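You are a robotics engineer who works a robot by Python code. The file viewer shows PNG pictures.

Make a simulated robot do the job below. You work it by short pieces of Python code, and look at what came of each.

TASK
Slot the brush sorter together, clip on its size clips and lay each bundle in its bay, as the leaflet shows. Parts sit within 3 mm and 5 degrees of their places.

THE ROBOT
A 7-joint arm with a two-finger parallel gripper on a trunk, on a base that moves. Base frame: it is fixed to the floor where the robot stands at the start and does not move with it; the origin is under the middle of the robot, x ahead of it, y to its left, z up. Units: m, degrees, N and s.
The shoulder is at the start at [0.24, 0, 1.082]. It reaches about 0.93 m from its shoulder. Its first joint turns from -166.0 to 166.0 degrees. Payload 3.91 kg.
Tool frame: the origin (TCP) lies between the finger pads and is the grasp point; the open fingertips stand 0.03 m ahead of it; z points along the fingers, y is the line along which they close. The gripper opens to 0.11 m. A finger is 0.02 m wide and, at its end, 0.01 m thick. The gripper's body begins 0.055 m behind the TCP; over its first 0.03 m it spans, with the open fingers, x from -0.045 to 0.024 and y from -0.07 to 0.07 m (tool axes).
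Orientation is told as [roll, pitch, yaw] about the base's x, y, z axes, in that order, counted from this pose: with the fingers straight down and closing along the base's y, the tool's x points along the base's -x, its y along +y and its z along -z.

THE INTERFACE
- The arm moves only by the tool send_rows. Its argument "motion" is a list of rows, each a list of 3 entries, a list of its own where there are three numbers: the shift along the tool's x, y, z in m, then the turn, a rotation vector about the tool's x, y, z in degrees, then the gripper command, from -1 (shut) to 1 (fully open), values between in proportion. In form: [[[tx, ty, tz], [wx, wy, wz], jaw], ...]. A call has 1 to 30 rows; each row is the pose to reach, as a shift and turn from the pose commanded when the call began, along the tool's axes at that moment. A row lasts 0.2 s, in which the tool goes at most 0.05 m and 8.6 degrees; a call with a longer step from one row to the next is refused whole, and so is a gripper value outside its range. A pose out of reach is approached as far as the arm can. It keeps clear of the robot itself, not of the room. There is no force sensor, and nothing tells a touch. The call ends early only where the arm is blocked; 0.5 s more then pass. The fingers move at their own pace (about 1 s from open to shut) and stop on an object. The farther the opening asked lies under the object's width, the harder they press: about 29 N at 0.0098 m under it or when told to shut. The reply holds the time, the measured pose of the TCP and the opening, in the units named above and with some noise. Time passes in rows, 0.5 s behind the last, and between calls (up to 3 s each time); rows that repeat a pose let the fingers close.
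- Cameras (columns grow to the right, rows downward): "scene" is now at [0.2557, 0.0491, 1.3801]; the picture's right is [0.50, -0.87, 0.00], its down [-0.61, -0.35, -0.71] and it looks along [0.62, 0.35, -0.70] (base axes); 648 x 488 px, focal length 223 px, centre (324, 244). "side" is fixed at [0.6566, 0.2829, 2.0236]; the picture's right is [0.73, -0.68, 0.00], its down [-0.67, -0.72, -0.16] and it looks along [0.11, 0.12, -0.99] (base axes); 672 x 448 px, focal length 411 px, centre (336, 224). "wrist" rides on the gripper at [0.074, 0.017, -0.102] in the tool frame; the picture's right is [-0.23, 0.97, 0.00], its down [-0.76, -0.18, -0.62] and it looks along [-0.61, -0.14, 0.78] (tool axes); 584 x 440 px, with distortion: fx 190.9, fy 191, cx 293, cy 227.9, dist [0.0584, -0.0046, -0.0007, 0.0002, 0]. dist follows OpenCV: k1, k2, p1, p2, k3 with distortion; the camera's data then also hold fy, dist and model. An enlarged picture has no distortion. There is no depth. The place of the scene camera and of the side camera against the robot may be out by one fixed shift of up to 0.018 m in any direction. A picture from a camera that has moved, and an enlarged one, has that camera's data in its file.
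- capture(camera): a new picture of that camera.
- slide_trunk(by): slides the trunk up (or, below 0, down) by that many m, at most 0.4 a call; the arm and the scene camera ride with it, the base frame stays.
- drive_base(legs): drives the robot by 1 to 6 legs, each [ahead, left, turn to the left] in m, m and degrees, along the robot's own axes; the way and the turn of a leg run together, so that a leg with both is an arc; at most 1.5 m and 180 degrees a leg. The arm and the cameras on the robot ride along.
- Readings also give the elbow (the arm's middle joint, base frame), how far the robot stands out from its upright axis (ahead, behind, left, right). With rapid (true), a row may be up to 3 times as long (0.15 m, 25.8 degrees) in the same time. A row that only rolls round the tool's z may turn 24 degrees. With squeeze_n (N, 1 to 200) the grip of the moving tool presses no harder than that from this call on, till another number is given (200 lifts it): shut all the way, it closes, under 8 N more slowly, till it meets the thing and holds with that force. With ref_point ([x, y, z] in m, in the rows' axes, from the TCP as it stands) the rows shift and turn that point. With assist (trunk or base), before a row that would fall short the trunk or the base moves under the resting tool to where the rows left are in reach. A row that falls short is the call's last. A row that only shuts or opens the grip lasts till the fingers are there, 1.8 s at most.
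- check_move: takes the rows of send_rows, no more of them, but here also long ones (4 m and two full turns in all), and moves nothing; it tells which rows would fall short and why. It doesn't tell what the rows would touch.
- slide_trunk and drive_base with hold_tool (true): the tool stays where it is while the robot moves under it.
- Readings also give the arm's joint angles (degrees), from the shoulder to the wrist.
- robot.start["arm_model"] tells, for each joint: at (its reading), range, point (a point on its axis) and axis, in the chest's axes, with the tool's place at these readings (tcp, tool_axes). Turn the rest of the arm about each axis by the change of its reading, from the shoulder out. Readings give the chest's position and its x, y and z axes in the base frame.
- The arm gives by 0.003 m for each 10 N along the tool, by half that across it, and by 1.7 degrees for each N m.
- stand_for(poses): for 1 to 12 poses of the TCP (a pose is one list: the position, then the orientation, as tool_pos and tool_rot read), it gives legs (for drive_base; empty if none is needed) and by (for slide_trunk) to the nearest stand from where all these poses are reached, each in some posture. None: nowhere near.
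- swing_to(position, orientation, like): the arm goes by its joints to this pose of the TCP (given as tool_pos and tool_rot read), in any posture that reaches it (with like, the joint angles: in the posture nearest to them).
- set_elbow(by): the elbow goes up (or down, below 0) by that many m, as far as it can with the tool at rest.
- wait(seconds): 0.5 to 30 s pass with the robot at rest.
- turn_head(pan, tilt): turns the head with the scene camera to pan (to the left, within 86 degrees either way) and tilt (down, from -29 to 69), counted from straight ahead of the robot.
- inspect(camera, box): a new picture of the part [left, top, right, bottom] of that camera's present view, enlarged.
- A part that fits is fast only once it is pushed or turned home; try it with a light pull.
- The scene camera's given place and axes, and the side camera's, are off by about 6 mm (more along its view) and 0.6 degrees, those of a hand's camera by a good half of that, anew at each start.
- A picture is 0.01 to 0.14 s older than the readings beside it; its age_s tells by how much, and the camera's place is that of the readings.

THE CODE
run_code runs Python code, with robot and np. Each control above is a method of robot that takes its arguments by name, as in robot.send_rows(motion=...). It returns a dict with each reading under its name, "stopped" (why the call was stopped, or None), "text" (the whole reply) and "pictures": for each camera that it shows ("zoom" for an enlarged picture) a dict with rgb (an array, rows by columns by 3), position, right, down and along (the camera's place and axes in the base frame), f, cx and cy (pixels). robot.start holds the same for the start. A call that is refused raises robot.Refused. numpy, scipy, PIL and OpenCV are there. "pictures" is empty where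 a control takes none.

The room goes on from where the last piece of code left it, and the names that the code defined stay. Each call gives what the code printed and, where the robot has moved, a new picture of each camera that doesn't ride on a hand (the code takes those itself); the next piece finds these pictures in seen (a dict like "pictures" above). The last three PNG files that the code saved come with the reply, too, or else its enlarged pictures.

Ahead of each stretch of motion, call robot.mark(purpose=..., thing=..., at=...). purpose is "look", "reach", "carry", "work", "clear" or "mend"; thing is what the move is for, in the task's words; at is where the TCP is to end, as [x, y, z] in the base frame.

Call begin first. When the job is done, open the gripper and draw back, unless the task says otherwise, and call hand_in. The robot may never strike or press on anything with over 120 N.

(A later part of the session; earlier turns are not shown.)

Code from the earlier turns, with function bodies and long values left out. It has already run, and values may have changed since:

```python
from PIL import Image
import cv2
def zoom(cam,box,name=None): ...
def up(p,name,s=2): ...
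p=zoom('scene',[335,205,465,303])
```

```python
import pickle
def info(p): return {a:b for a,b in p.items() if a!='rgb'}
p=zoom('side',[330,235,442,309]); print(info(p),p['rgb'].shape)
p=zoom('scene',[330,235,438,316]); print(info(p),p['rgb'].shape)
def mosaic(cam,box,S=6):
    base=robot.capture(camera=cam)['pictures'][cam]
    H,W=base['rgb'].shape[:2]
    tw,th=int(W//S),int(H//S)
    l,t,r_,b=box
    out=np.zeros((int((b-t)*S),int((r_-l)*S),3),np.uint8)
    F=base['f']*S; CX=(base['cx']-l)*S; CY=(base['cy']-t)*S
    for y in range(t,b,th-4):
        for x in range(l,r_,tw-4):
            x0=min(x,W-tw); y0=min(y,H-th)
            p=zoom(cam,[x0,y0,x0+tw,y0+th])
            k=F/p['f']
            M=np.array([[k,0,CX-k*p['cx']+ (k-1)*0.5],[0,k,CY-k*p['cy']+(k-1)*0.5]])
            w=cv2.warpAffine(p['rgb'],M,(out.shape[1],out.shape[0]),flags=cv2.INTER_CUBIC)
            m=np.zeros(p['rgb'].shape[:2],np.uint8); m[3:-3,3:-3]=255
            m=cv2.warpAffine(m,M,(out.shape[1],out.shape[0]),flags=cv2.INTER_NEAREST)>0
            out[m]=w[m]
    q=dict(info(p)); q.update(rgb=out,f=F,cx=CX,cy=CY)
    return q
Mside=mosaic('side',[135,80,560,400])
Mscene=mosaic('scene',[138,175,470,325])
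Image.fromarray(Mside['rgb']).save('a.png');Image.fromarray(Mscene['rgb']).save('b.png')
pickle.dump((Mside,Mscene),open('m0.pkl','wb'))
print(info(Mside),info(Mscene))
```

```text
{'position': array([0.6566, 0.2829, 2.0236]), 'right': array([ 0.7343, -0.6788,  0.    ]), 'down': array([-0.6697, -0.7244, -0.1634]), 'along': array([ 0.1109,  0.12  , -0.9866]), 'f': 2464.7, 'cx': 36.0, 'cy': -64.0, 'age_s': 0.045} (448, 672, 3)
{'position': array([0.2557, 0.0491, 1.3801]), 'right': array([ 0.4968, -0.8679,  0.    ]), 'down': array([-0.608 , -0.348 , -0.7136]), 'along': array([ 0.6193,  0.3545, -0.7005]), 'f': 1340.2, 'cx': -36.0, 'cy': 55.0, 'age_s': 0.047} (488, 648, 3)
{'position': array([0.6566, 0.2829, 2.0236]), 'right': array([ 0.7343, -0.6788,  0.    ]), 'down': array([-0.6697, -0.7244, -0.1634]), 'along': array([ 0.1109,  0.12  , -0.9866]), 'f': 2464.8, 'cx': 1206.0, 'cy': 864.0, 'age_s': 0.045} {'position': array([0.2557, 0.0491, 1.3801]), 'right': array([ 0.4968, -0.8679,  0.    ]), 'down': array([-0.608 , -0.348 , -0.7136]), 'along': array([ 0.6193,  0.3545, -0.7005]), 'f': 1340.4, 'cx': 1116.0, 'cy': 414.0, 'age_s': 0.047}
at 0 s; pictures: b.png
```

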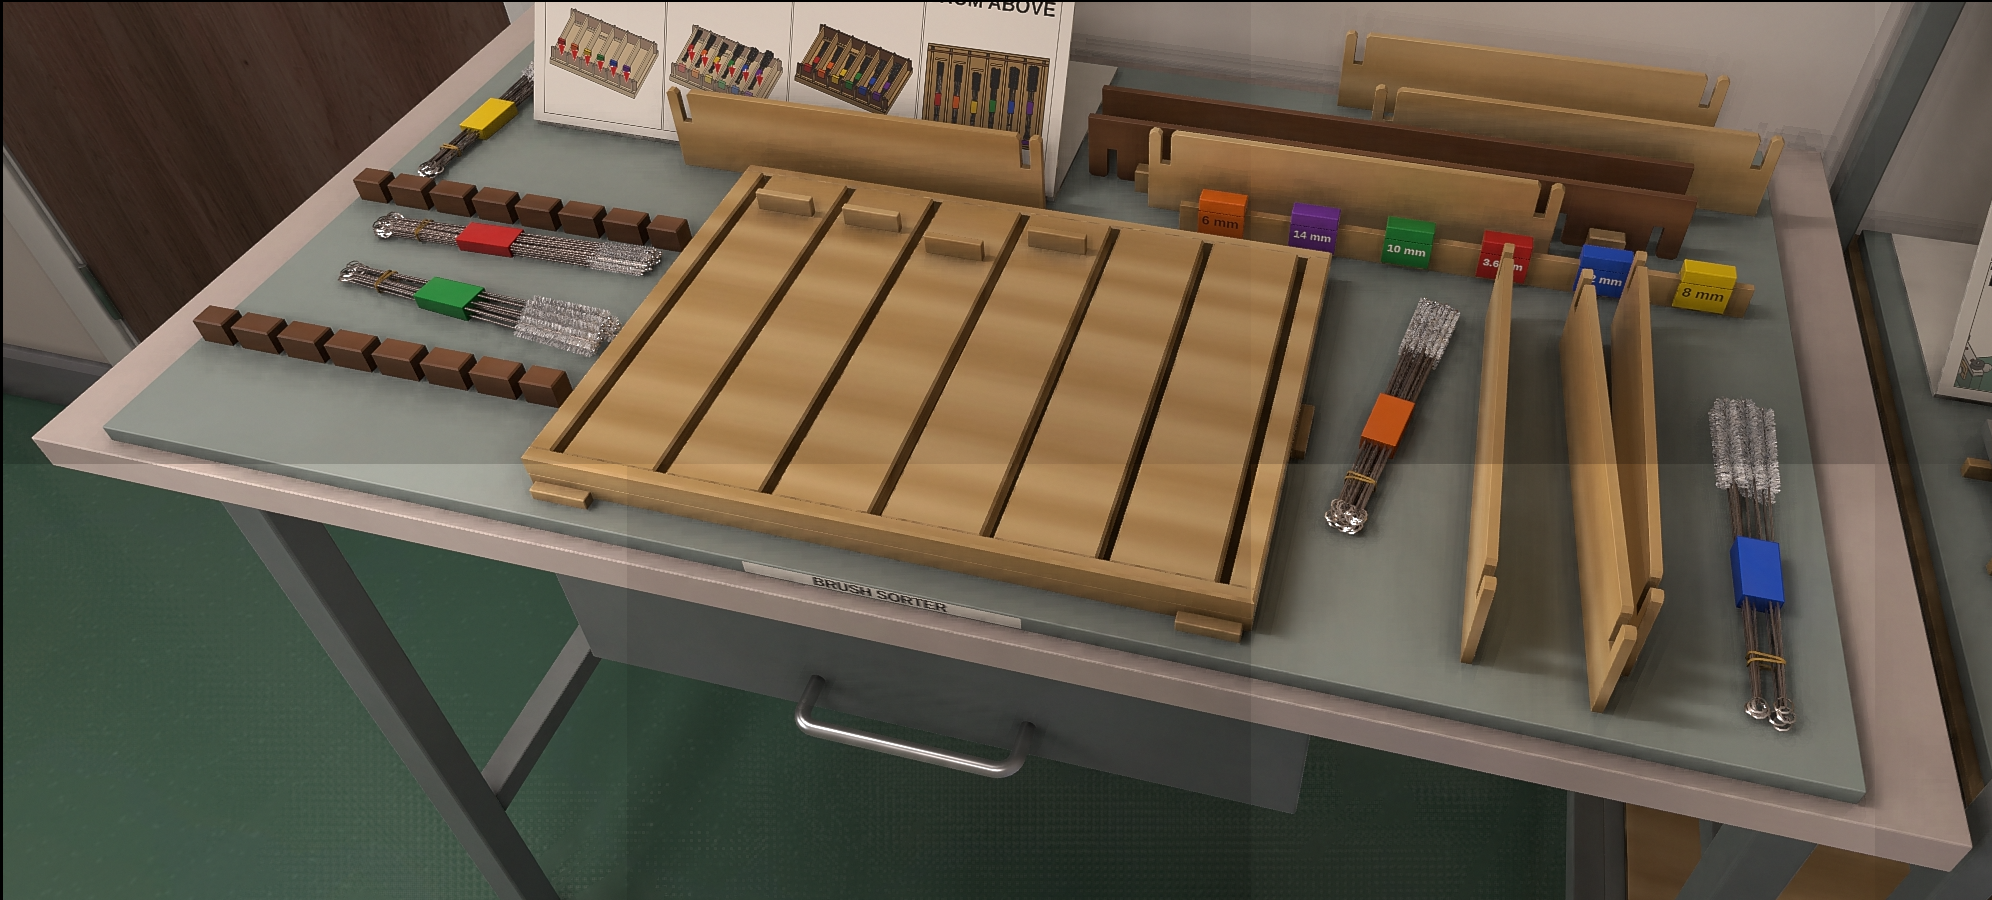

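View /workdir/runs/start0/a.png

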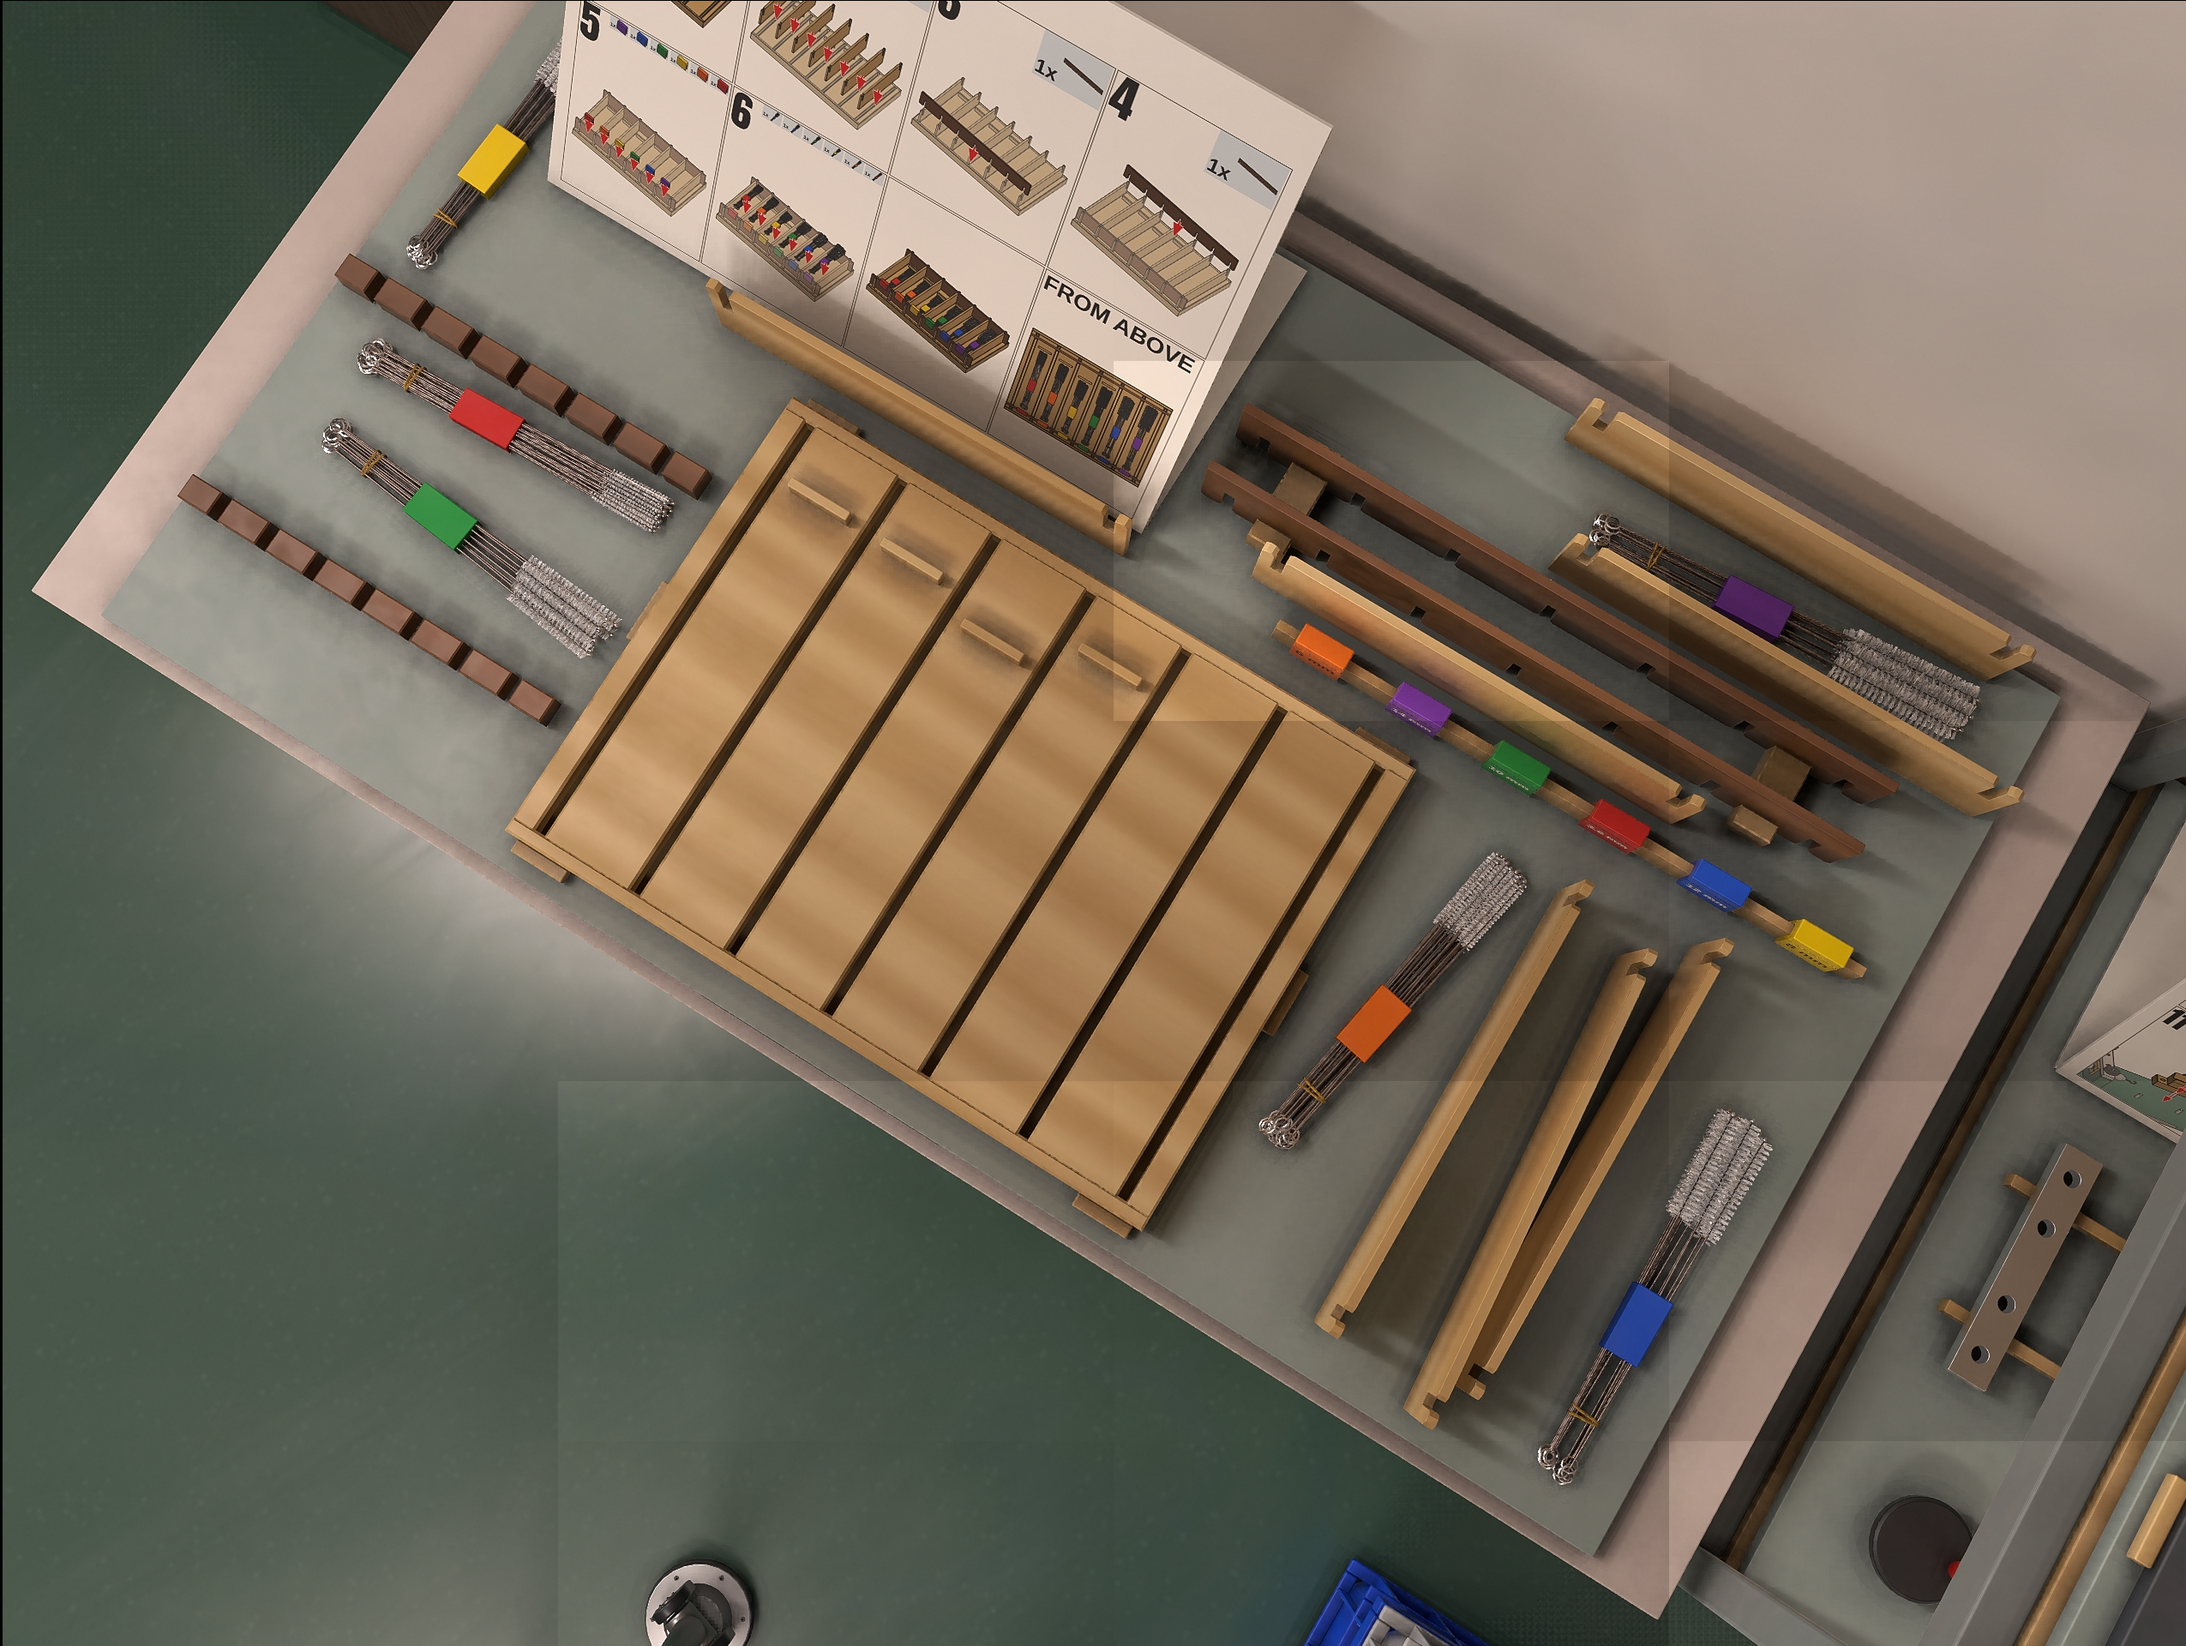

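```python
from scipy.spatial.transform import Rotation as Rot
from scipy.optimize import least_squares
np.set_printoptions(precision=4,suppress=True,linewidth=160)
def ray(p,u,v):
    d=p['along']+p['right']*(u-p['cx'])/p['f']+p['down']*(v-p['cy'])/p['f']
    return d/np.linalg.norm(d)
def proj(p,X):
    d=np.asarray(X)-p['position']
    z=d@p['along']
    return np.stack([p['cx']+p['f']*(d@p['right'])/z,p['cy']+p['f']*(d@p['down'])/z],-1)
def tri(obs):
    A=np.zeros((3,3));b=np.zeros(3)
    for p,u,v in obs:
        d=ray(p,u,v);M=np.eye(3)-np.outer(d,d);A+=M;b+=M@p['position']
    X=np.linalg.solve(A,b)
    e=[np.linalg.norm(np.cross(X-p['position'],ray(p,u,v))) for p,u,v in obs]
    return X,np.array(e)
def onz(p,u,v,z):
    d=ray(p,u,v);return p['position']+d*(z-p['position'][2])/d[2]
k=2550/2212
C={'bFL':((512,838),(522,456)),'bFR':((1157,1246),(1253,603)),'bBR':((1432,778),(1331,254)),'bBL':((801,404),(750,166)),
'mFL':((104,622),(104,428)),'mFR':((1615,1574),(1865,793)),'tFL':((33,597),(32,438)),'tFR':((1678,1638),(1972,846)),'tBR':((2175,711),(1822,155)),
'd1':((1353,1348),(1488,582)),'d1b':((1604,896),(1509,247)),'d7':((1617,407),(1352,33)),'d7b':((2054,659),(1724,78)),'yclip':((1873,969),(1736,273)),
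'leafBL':((555,183),(534,120))}
for n,(a,b) in C.items():
    print(n,*tri([(Mside,a[0]*k,a[1]*k),(Mscene,*b)]))
```

```text
bFL [0.5379 0.5911 0.8427] [0.0006 0.0006]
bFR [0.6474 0.1904 0.8455] [0.0038 0.0038]
bBR [0.936  0.2717 0.8391] [0.0037 0.0037]
bBL [0.8225 0.6716 0.84  ] [0.0007 0.0007]
mFL [0.4444 0.8538 0.815 ] [0.0017 0.0017]
mFR [ 0.7111 -0.101   0.8162] [0.0069 0.0069]
tFL [0.4214 0.899  0.804 ] [0.0017 0.0017]
tFR [ 0.7135 -0.15    0.8076] [0.0068 0.0068]
tBR [1.2912 0.0075 0.7985] [0.0052 0.0052]
d1 [0.6869 0.0886 0.8824] [0.005 0.005]
d1b [0.9504 0.1638 0.8762] [0.0038 0.0038]
d7 [1.1507 0.3515 0.8748] [0.0033 0.0033]
d7b [1.2235 0.0902 0.8757] [0.0057 0.0057]
yclip [1.0376 0.0346 0.8468] [0.006 0.006]
leafBL [0.8089 0.8803 0.8199] [0.0005 0.0005]
at 0 s; pictures: none, as the robot has not moved
```

```python
p=zoom('side',[190,300,412,448]);up(p,'a.png',1.5)
p=zoom('scene',[170,250,486,488]);up(p,'b.png',1.5)
p=robot.capture(camera='wrist')['pictures']['wrist'];up(p,'c.png',2)
for i in range(4):
    r=robot.capture(camera='wrist'); print({k:r[k] for k in r if k not in('pictures','text')}); print(info(r['pictures']['wrist']))
```

```text
{'stopped': None, 'taken': ''}
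{'position': array([ 0.545 , -0.1555,  1.1682]), 'right': array([0.2274, 0.9738, 0.    ]), 'down': array([ 0.7612, -0.1777,  0.6237]), 'along': array([ 0.6074, -0.1418, -0.7817]), 'f': 190.9, 'cx': 293.0, 'cy': 227.9, 'fy': 191.0, 'dist': array([ 0.0584, -0.0046, -0.0007,  0.0002,  0.    ]), 'model': 'radial', 'age_s': 0.035}
{'stopped': None, 'taken': ''}
{'position': array([ 0.545 , -0.1555,  1.1682]), 'right': array([0.2274, 0.9738, 0.    ]), 'down': array([ 0.7612, -0.1777,  0.6237]), 'along': array([ 0.6074, -0.1418, -0.7817]), 'f': 190.9, 'cx': 293.0, 'cy': 227.9, 'fy': 191.0, 'dist': array([ 0.0584, -0.0046, -0.0007,  0.0002,  0.    ]), 'model': 'radial', 'age_s': 0.035}
{'stopped': None, 'taken': ''}
{'position': array([ 0.545 , -0.1555,  1.1682]), 'right': array([0.2274, 0.9738, 0.    ]), 'down': array([ 0.7612, -0.1777,  0.6237]), 'along': array([ 0.6074, -0.1418, -0.7817]), 'f': 190.9, 'cx': 293.0, 'cy': 227.9, 'fy': 191.0, 'dist': array([ 0.0584, -0.0046, -0.0007,  0.0002,  0.    ]), 'model': 'radial', 'age_s': 0.035}
{'stopped': None, 'taken': ''}
{'position': array([ 0.545 , -0.1555,  1.1682]), 'right': array([0.2274, 0.9738, 0.    ]), 'down': array([ 0.7612, -0.1777,  0.6237]), 'along': array([ 0.6074, -0.1418, -0.7817]), 'f': 190.9, 'cx': 293.0, 'cy': 227.9, 'fy': 191.0, 'dist': array([ 0.0584, -0.0046, -0.0007,  0.0002,  0.    ]), 'model': 'radial', 'age_s': 0.035}
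at 0 s; pictures: a.png, b.png, c.png
```

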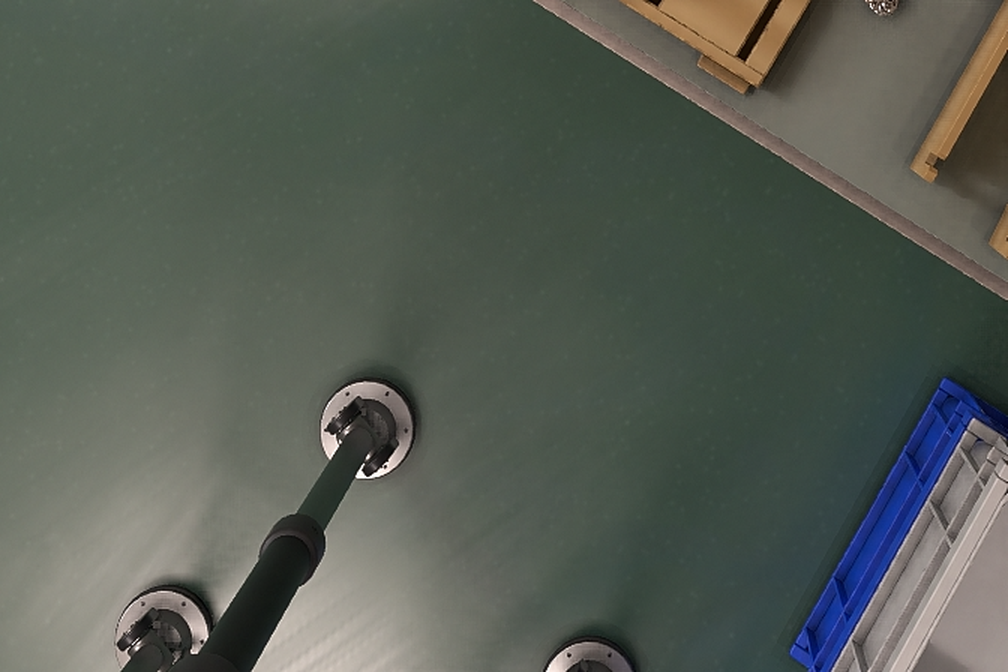

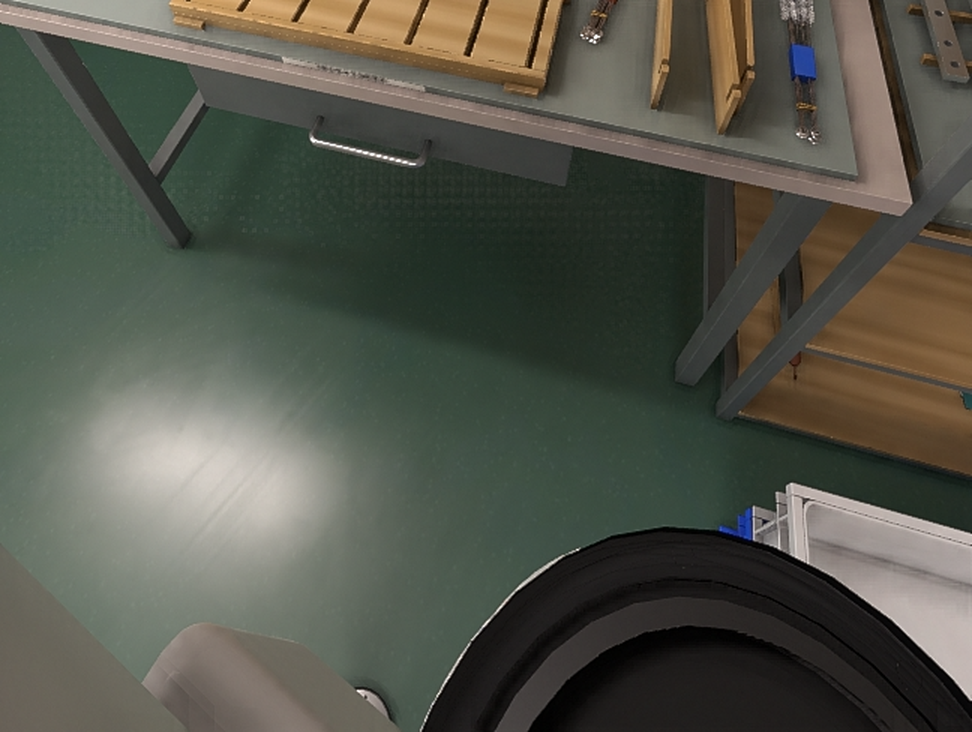

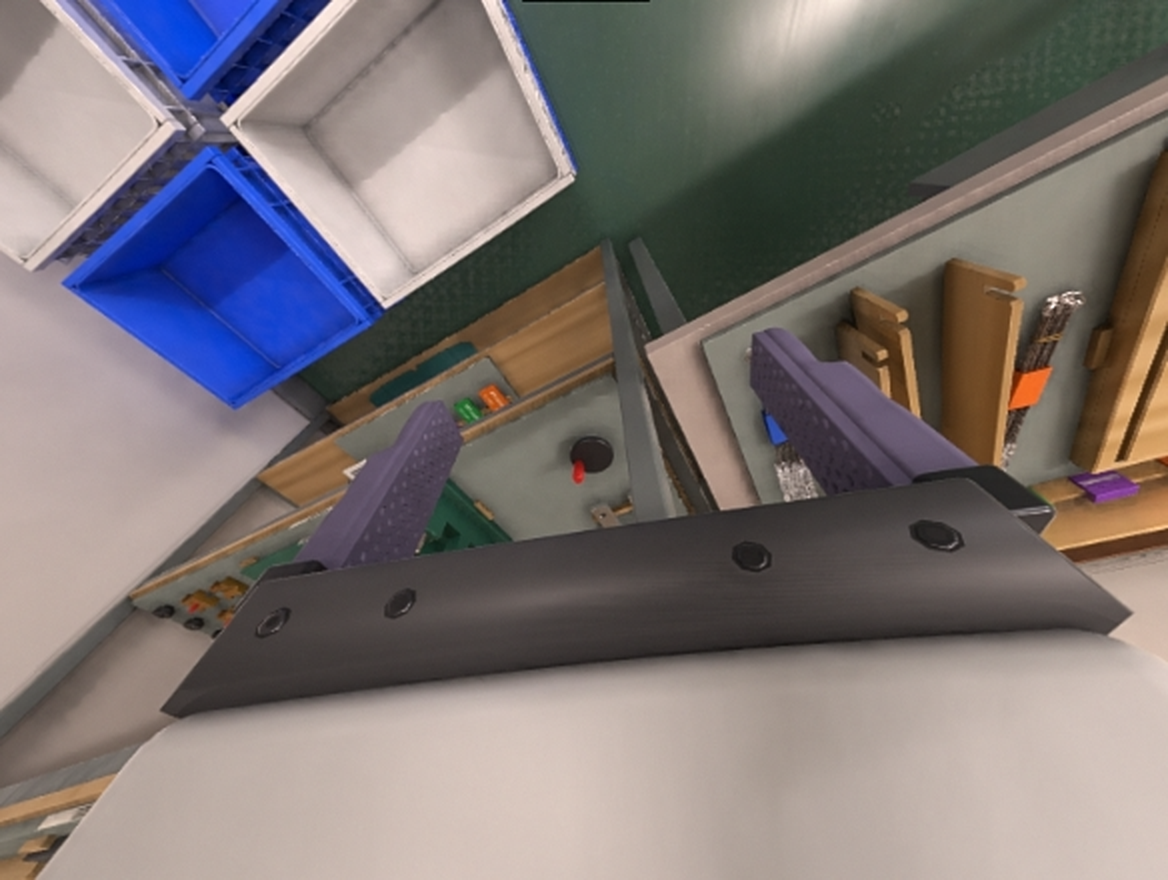

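```python
S0=robot.start['pictures']
def wray_uv(p,u,v):
    K=np.array([[p['f'],0,p['cx']],[0,p.get('fy',p['f']),p['cy']],[0,0,1]])
    x=cv2.undistortPoints(np.array([[[u,v]]],float),K,p['dist'])[0,0]
    return x[0]*p['f']+p['cx'],x[1]*p['f']+p['cy']
W0=S0['wrist']
O=np.array([0.736,0.431]);th=np.radians(15.5);U=np.array([np.sin(th),-np.cos(th)]);V=np.array([np.cos(th),np.sin(th)])
def b2(X): d=np.array(X[:2])-O; return np.array([d@U,d@V,X[2]])
X,e=tri([(W0,*wray_uv(W0,287.5,88)),(S0['scene'],426.8,407.7),(S0['side'],404.8,392.5)]);print('crate',X,e,b2(X))
X=onz(S0['side'],398.5,383.5,X[2]-0.2);print(X,b2(X))
for nm,px in dict(legL=(180,247),legR=(687,383),post=(725,417)).items():
    X=onz(S0['scene'],170+px[0]/3.076,250+px[1]/3.076,0);print(nm,X,b2(X))
X,e=tri([(W0,*wray_uv(W0,323,173)),(Mscene,1972,846),(Mside,1678*k,1638*k)]);print('table FR',X,e,b2(X))
X,e=tri([(W0,*wray_uv(W0,351,171)),(Mscene,1865,793),(Mside,1615*k,1574*k)]);print('mat FR',X,e,b2(X))
for n,(a,b) in C.items():
    print(n,b2(tri([(Mside,a[0]*k,a[1]*k),(Mscene,*b)])[0]))
for z in (0.68,0.7,0.72): print(b2(onz(Mscene,900,748,z)))
p=zoom('scene',[430,0,648,330]);up(p,'a.png',1.5)
p=zoom('side',[450,180,672,448]);up(p,'b.png',1.5)
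```

```text
crate [ 0.5884 -0.1862  0.3643] [0.005  0.0133 0.0114] [ 0.5553 -0.3072  0.3643]
[ 0.5904 -0.1855  0.1643] [ 0.5552 -0.3051  0.1643]
legL [0.499  0.8847 0.    ] [-0.5005 -0.1071  0.    ]
legR [ 0.7724 -0.0969  0.    ] [ 0.5184 -0.106   0.    ]
post [ 0.7534 -0.1705  0.    ] [ 0.5843 -0.144   0.    ]
table FR [ 0.7058 -0.1415  0.8192] [0.01   0.0034 0.013 ] [ 0.5436 -0.1821  0.8192]
mat FR [ 0.7043 -0.0927  0.8315] [0.0082 0.0063 0.0121] [ 0.4961 -0.1705  0.8315]
bFL [-0.2072 -0.1481  0.8427]
bFR [ 0.2082 -0.1496  0.8455]
bBR [0.2069 0.1501 0.8391]
bBL [-0.2087  0.1476  0.84  ]
mFL [-0.4854 -0.168   0.815 ]
mFR [ 0.506  -0.1661  0.8162]
tFL [-0.535  -0.1781  0.804 ]
tFR [ 0.5538 -0.177   0.8076]
tBR [0.5565 0.4218 0.7985]
d1 [ 0.3169 -0.1388  0.8824]
d1b [0.3148 0.1352 0.8762]
d7 [0.1874 0.3783 0.8748]
d7b [0.4587 0.3788 0.8757]
yclip [0.4626 0.1847 0.8468]
leafBL [-0.4135  0.1903  0.8199]
[ 0.0091 -0.1802  0.68  ]
[ 0.0157 -0.1912  0.7   ]
[ 0.0223 -0.2022  0.72  ]
at 0 s; pictures: a.png, b.png
```

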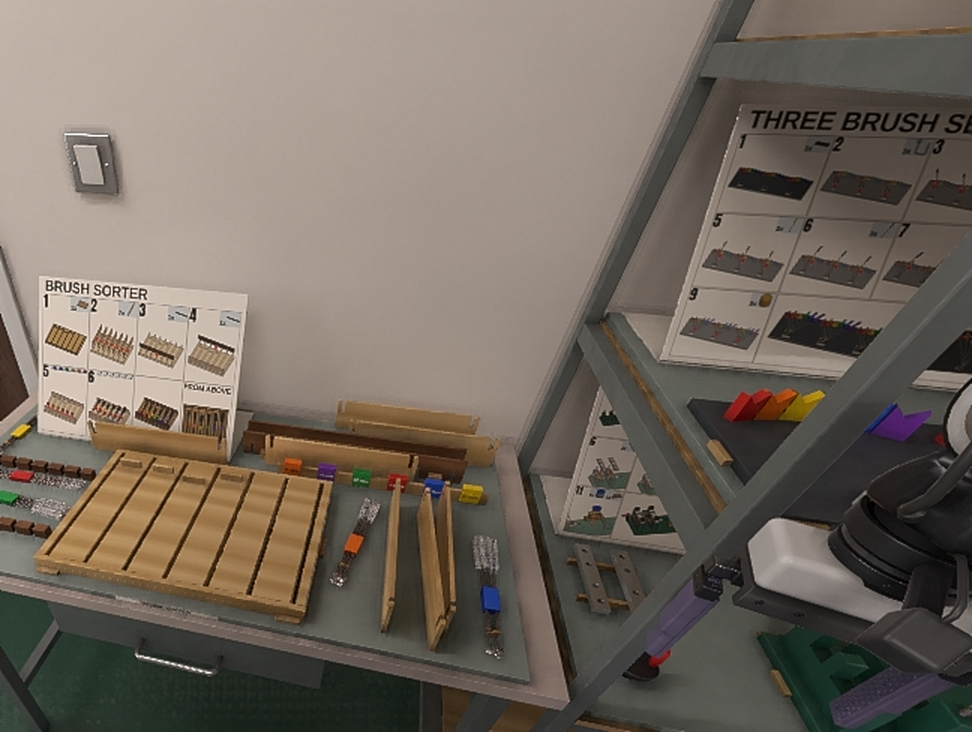

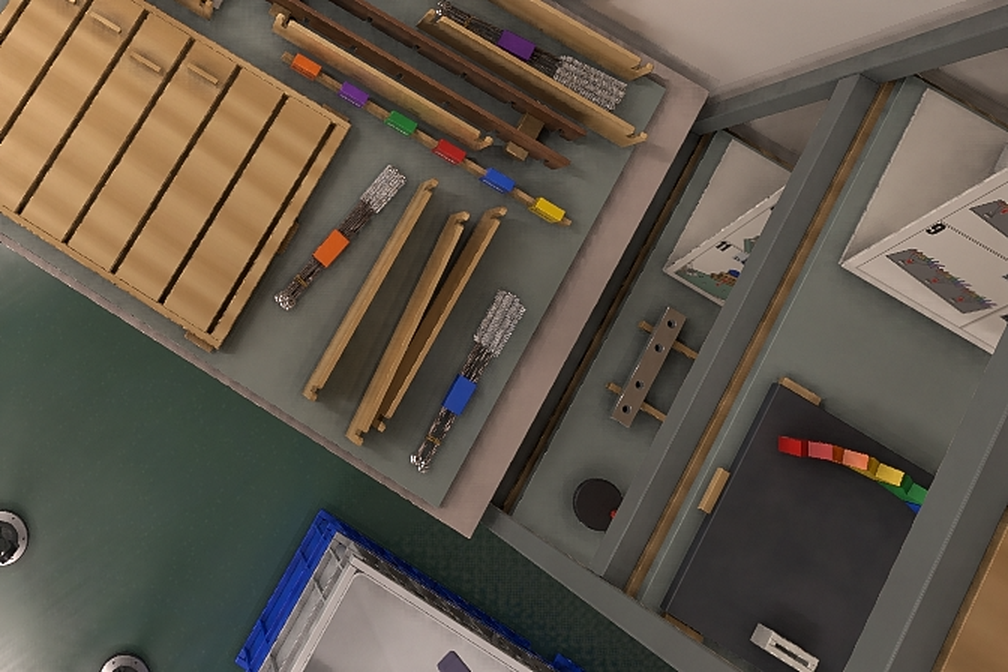

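```python
def b2w(u,v,z=None):
    x=O+u*U+v*V
    return x if z is None else np.array([x[0],x[1],z])
def show(r,keys=('t','stopped','tool_pos','tool_rot','width','joint angles','elbow','robot x, y, heading','trunk travel left (down, up)')):
    print({k:r[k] for k in keys if k in r})
def leg_to(r,xy,hd):
    x,y,h=r['robot x, y, heading']
    d=np.array(xy)-[x,y]; dh=np.radians(hd-h); a=np.radians(h)+dh/2
    s=np.sinc(dh/2/np.pi)
    return [float((d[0]*np.cos(a)+d[1]*np.sin(a))/s),float((-d[0]*np.sin(a)+d[1]*np.cos(a))/s),float(hd-h)]
L=leg_to(robot.start,b2w(0.11,-0.66),15.5);print(L)
robot.mark(purpose='reach',thing='first divider',at=[0.77,0.15,1.06])
r=robot.drive_base(legs=[L]);print(r['text'])
```

```text
[0.1458758275956522, 0.13112157684589157, 15.6]
t: 2.0
tool_pos: [0.7674, 0.1488, 1.0652]
tool_rot: [-0.1, 0.0, 15.6]
width: 0.11
joint angles: [85.5, 108.9, -72.9, 112.9, -65.8, 97.5, -148.1]
elbow: [0.5006, -0.0891, 1.2071]
trunk travel left (down, up): [-0.597, 0.085]
robot x, y, heading: [0.1259, 0.1502, 15.6]
stands out: [0.669, 0.34, 0.34, 0.408]
chest position: [0.2611, 0.187, 1.0834]
chest axes: [[0.9633, 0.2684, -0.0001], [-0.2684, 0.9633, -0.0002], [0.0, 0.0002, 1.0]]
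head pan, tilt: [29.8, 44.5]
at 2 s; pictures: scene, side
```

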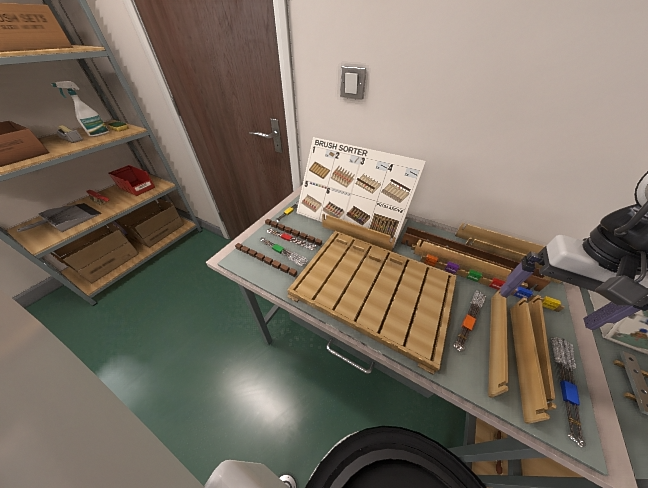

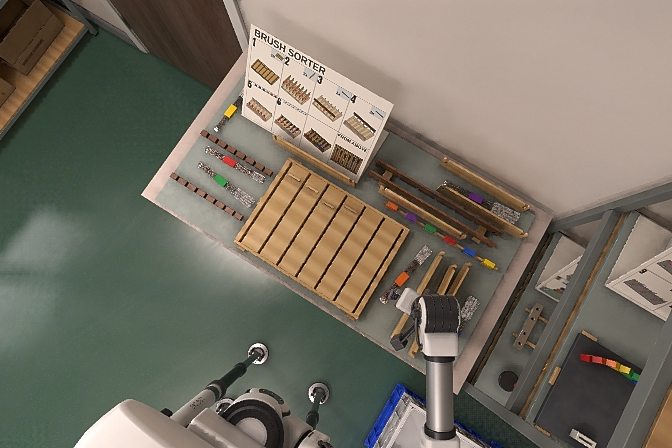

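```python
Mscene1=mosaic('scene',[200,170,620,488])
Image.fromarray(Mscene1['rgb']).save('m1.png')
p=zoom('side',[150,290,387,448]);up(p,'a.png',2)
W1=robot.capture(camera='wrist')['pictures']['wrist'];up(W1,'b.png',2)
print(info(W1))
pz=zoom('wrist',[240,40,540,266]);print(info(pz));up(pz,'c.png',2)
for px in [(258,354),(318,393)]:
    print(b2(onz(S0['side'],*px,0.01)))
```

```text
{'position': array([0.6936, 0.1451, 1.1686]), 'right': array([-0.0427,  0.9991,  0.0016]), 'down': array([0.7816, 0.0323, 0.623 ]), 'along': array([ 0.6223,  0.0279, -0.7823]), 'f': 190.9, 'cx': 293.0, 'cy': 227.9, 'fy': 191.0, 'dist': array([ 0.0584, -0.0046, -0.0007,  0.0002,  0.    ]), 'model': 'radial', 'age_s': 0.04}
{'position': array([0.6936, 0.1451, 1.1686]), 'right': array([-0.0427,  0.9991,  0.0016]), 'down': array([0.7816, 0.0323, 0.623 ]), 'along': array([ 0.6223,  0.0279, -0.7823]), 'f': 391.0, 'cx': 110.9, 'cy': 365.2, 'age_s': 0.04}
[-0.0398 -0.5553  0.01  ]
[ 0.294  -0.5541  0.01  ]
at 2 s; pictures: a.png, b.png, c.png
```

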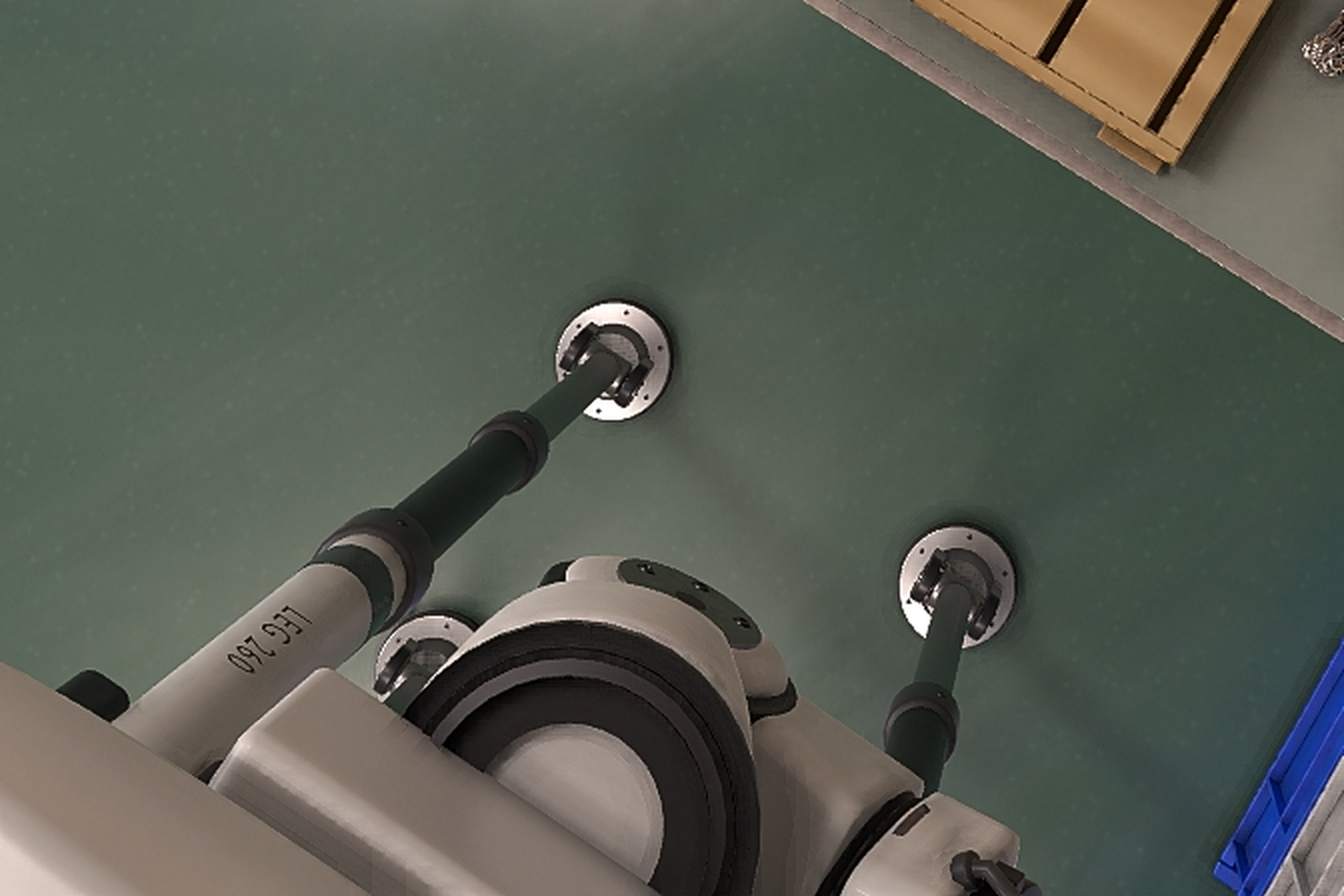

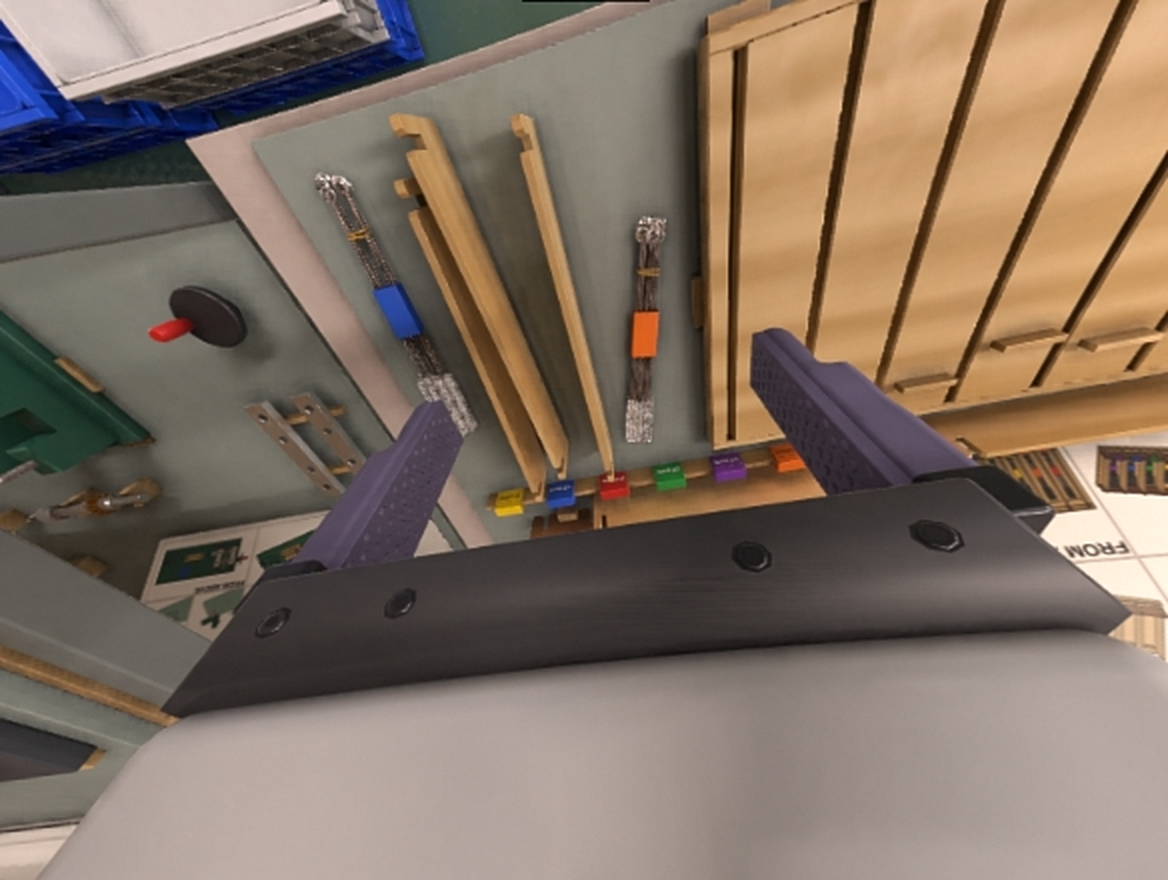

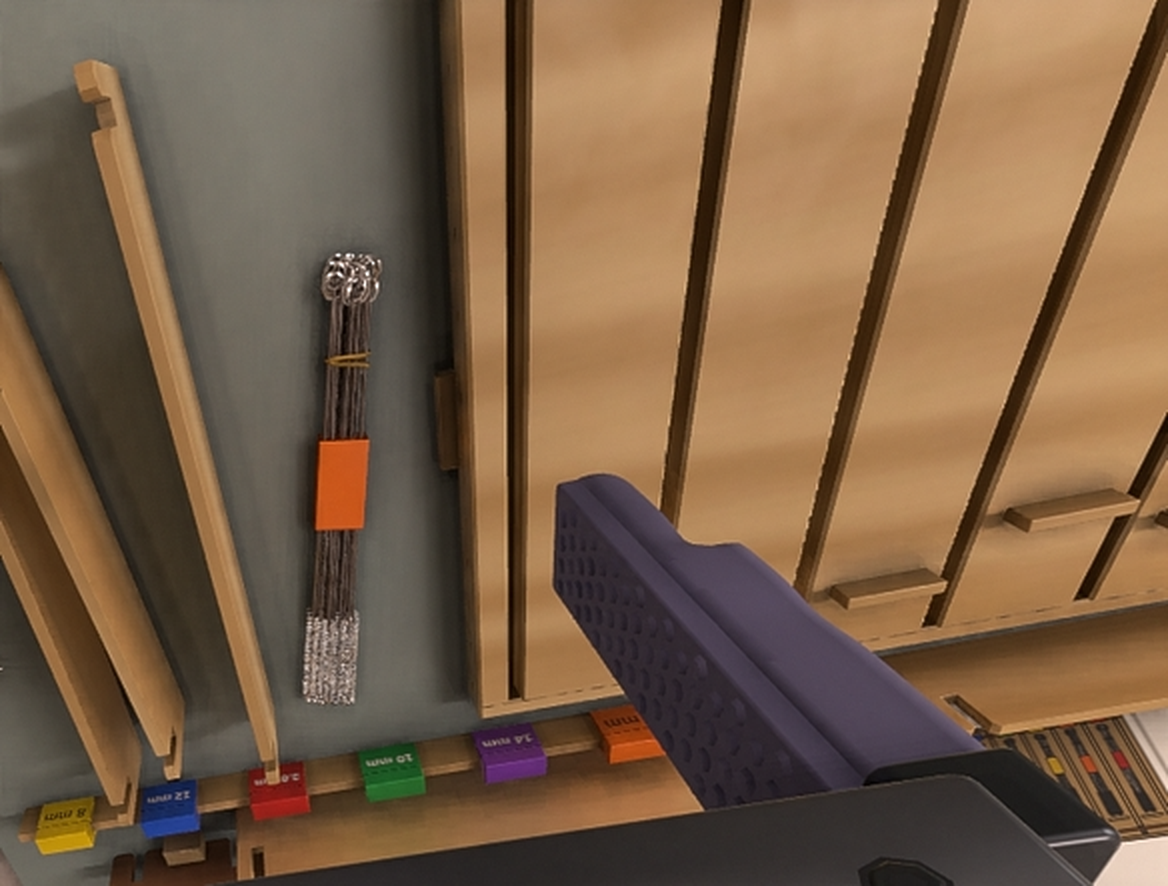

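```python
import time
lib=r'''
import numpy as np, cv2, pickle, time
from PIL import Image
from scipy.spatial.transform import Rotation as Rot
from scipy.optimize import least_squares
from scipy import ndimage as ndi
R0=np.diag([-1.,1,-1])
def rpy2R(rpy): return Rot.from_euler('xyz',rpy,degrees=True).as_matrix()@R0
def R2rpy(R): return Rot.from_matrix(R@R0.T).as_euler('xyz',degrees=True)
def camR(p):
    M=np.stack([p['right'],p['down'],p['along']],1); u,s,vt=np.linalg.svd(M); return u@vt
def mosaic2(cam,box,S=4):
    base=robot.capture(camera=cam)['pictures'][cam]
    H,W=base['rgb'].shape[:2]
    tw,th=int(W//S),int(H//S)
    l,t,r_,b=box
    F=base['f']*S; CX=(base['cx']-l)*S; CY=(base['cy']-t)*S
    oh,ow=int((b-t)*S),int((r_-l)*S)
    acc=np.zeros((oh,ow,3),np.float32); ws=np.zeros((oh,ow),np.float32)
    gx,gy=np.meshgrid((np.arange(ow)+.5-CX)/F,(np.arange(oh)+.5-CY)/F)
    if 'dist' in base:
        k1,k2,p1,p2,k3=base['dist']; r2=gx*gx+gy*gy; g=1+k1*r2+k2*r2*r2
        gx,gy=gx*g+2*p1*gx*gy+p2*(r2+2*gx*gx),gy*g+p1*(r2+2*gy*gy)+2*p2*gx*gy
    ref=cv2.remap(base['rgb'],(gx*base['f']+base['cx']-.5).astype(np.float32),(gy*base['f']+base['cy']-.5).astype(np.float32),cv2.INTER_LINEAR).astype(np.float32)
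    nx=max(1,int(np.ceil((r_-l-6)/(tw-6)))); ny=max(1,int(np.ceil((b-t-6)/(th-6))))
    for y in np.linspace(t,max(t,b-th),ny):
        for x in np.linspace(l,max(l,r_-tw),nx):
            x0=int(min(x,W-tw)); y0=int(min(y,H-th))
            p=robot.inspect(camera=cam,box=[x0,y0,x0+tw,y0+th])['pictures']['zoom']
            k=F/p['f']
            M=np.array([[k,0,CX-k*p['cx']+(k-1)*0.5],[0,k,CY-k*p['cy']+(k-1)*0.5]])
            w=cv2.warpAffine(p['rgb'],M,(ow,oh),flags=cv2.INTER_CUBIC).astype(np.float32)
            m=np.zeros(p['rgb'].shape[:2],np.uint8); m[2:-2,2:-2]=1
            m=np.minimum(cv2.distanceTransform(m,cv2.DIST_L1,3),25).astype(np.float32)
            m=cv2.warpAffine(m,M,(ow,oh),flags=cv2.INTER_LINEAR)
            ok=(m>5)&(ref.sum(2)>0)
            if ok.sum()<100: continue
            gain=ref[ok].mean(0)/w[ok].mean(0)
            acc+=w*gain*m[...,None]; ws+=m
    out=np.clip(acc/np.maximum(ws,1e-6)[...,None],0,255).astype(np.uint8)
    q={a:b for a,b in base.items() if a in('position','right','down','along')}
    q.update(rgb=out,f=F,cx=CX,cy=CY,cam=cam)
    return q
def save(img,name,s=1):
    if isinstance(img,dict): img=img['rgb']
    im=Image.fromarray(np.ascontiguousarray(img))
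    if s!=1: im=im.resize((int(im.width*s),int(im.height*s)),Image.LANCZOS)
    im.save(name)
'''
exec(lib);open('lib0.py','w').write(lib)
t0=time.time()
Wm1=mosaic2('wrist',[60,0,584,280],4);print(time.time()-t0)
save(Wm1,'a.png',0.9)
r1=r
```

```text
15.868975400924683
at 2 s; pictures: a.png
```

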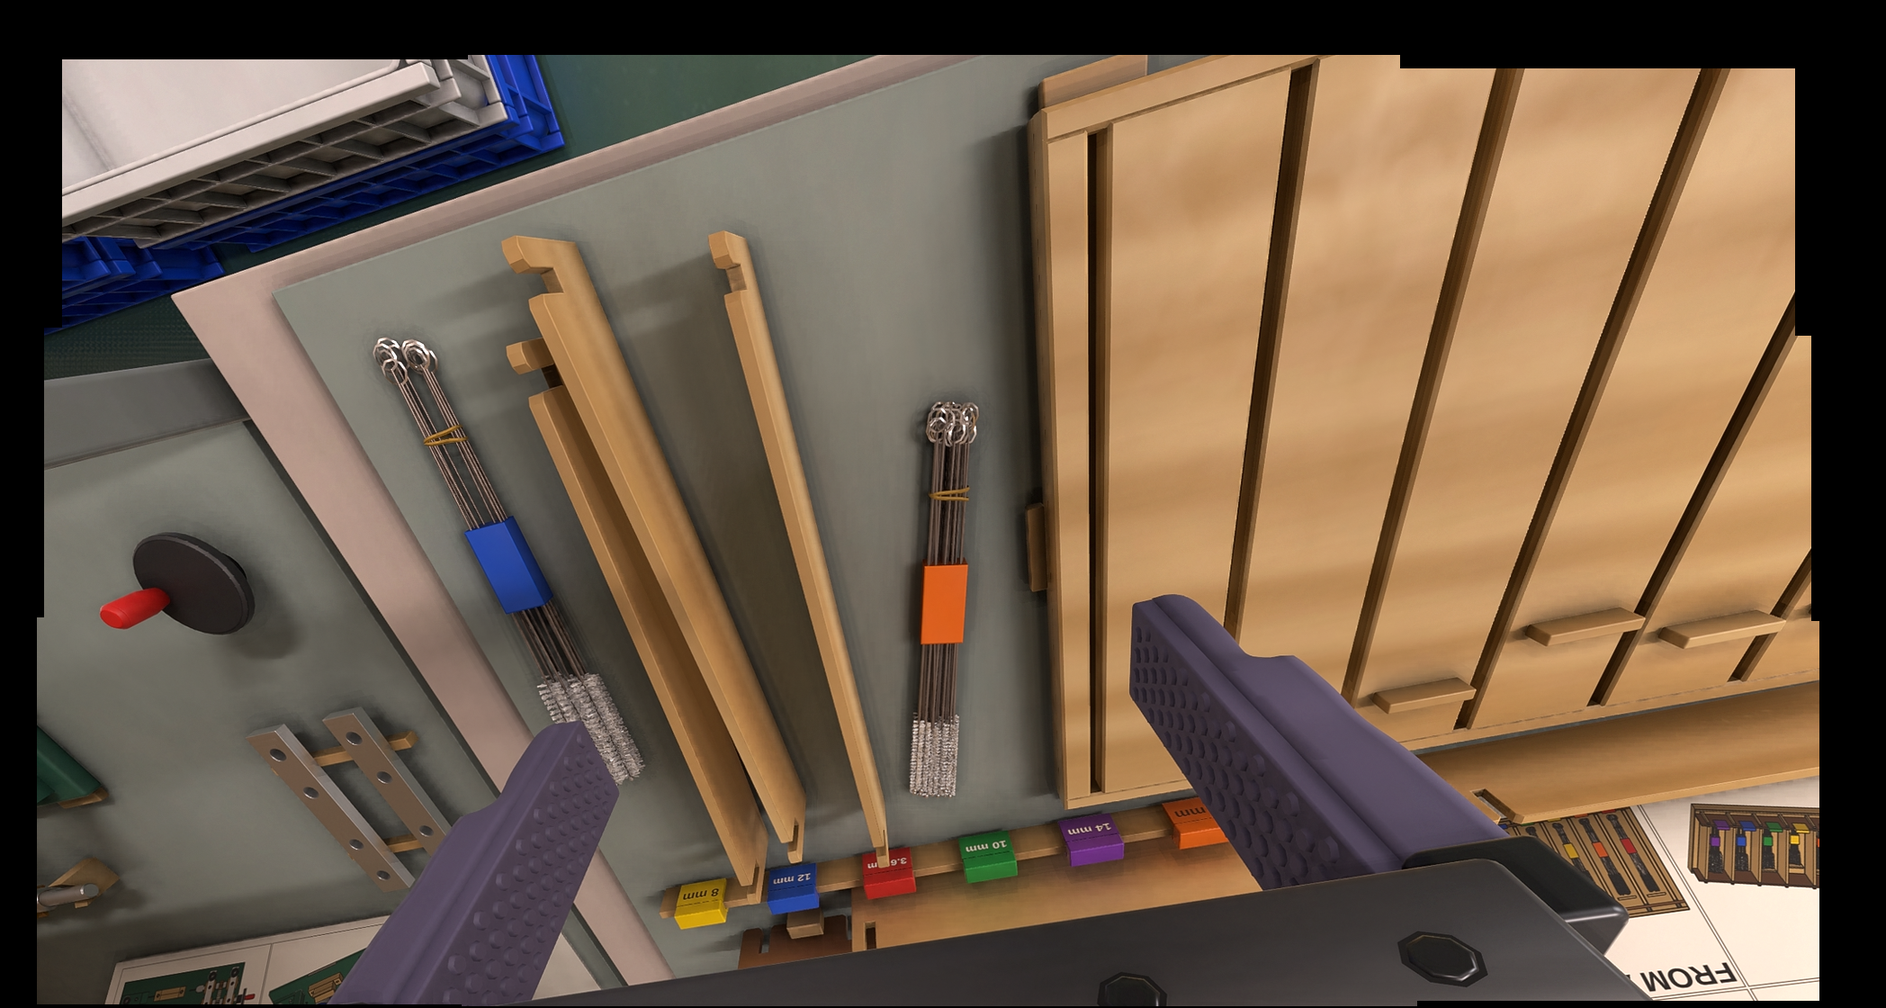

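```python
lib=r'''
AM=robot.start['arm_model']
def fk(q):
    T=np.eye(4); pts=[]
    for i in range(7):
        ax=np.array(AM['axis'][i]);ax/=np.linalg.norm(ax);pt=np.array(AM['point'][i])
        pts.append(T[:3,:3]@pt+T[:3,3])
        R=Rot.from_rotvec(ax*np.radians(q[i]-AM['at'][i])).as_matrix()
        A=np.eye(4);A[:3,:3]=R;A[:3,3]=pt-R@pt;T=T@A
    return T[:3,:3]@np.array(AM['tcp'])+T[:3,3],T[:3,:3]@np.array(AM['tool_axes']).T,np.array(pts)
'''
exec(lib);open('lib1.py','w').write(lib)
q=np.array(AM['at'])
for e in (2,10,20,30,40,60,90,112.86,130,140,147):
    q[3]=e;p,R,pts=fk(q);print(e,np.linalg.norm(pts[5]-pts[1]).round(3))
print(fk(AM['at']))
print(robot.stand_for(poses=[list(b2w(0.323,0.379,0.87))+[0,0,105.5],list(b2w(0.323,0.379,0.97))+[0,0,105.5],list(b2w(0.187,0,0.87))+[0,0,15.5],list(b2w(-0.187,0,0.87))+[0,0,15.5]]))
```

```text
2 0.721
10 0.723
20 0.721
30 0.714
40 0.701
60 0.659
90 0.559
112.86 0.457
130 0.368
140 0.313
147 0.272
(array([ 0.4789, -0.1733, -0.0171]), array([[-1.    ,  0.0001,  0.0005],
       [ 0.0001,  1.    ,  0.0001],
       [-0.0005,  0.0001, -1.    ]]), array([[ 0.1   ,  0.    ,  0.1   ],
       [ 0.1   ,  0.    ,  0.    ],
       [ 0.1081, -0.1019,  0.035 ],
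       [ 0.1603, -0.3335,  0.1265],
       [ 0.2727, -0.3015,  0.1559],
       [ 0.4788, -0.1733,  0.1879],
       [ 0.4788, -0.1733,  0.1179]]))
{'stopped': None, 'text': 'legs: [[0.3, 0.075, 0.0]]\nby: -0.2', 'legs': [[0.3, 0.075, 0.0]], 'by': -0.2, 'pictures': {}}
at 2 s; pictures: scene, side
```

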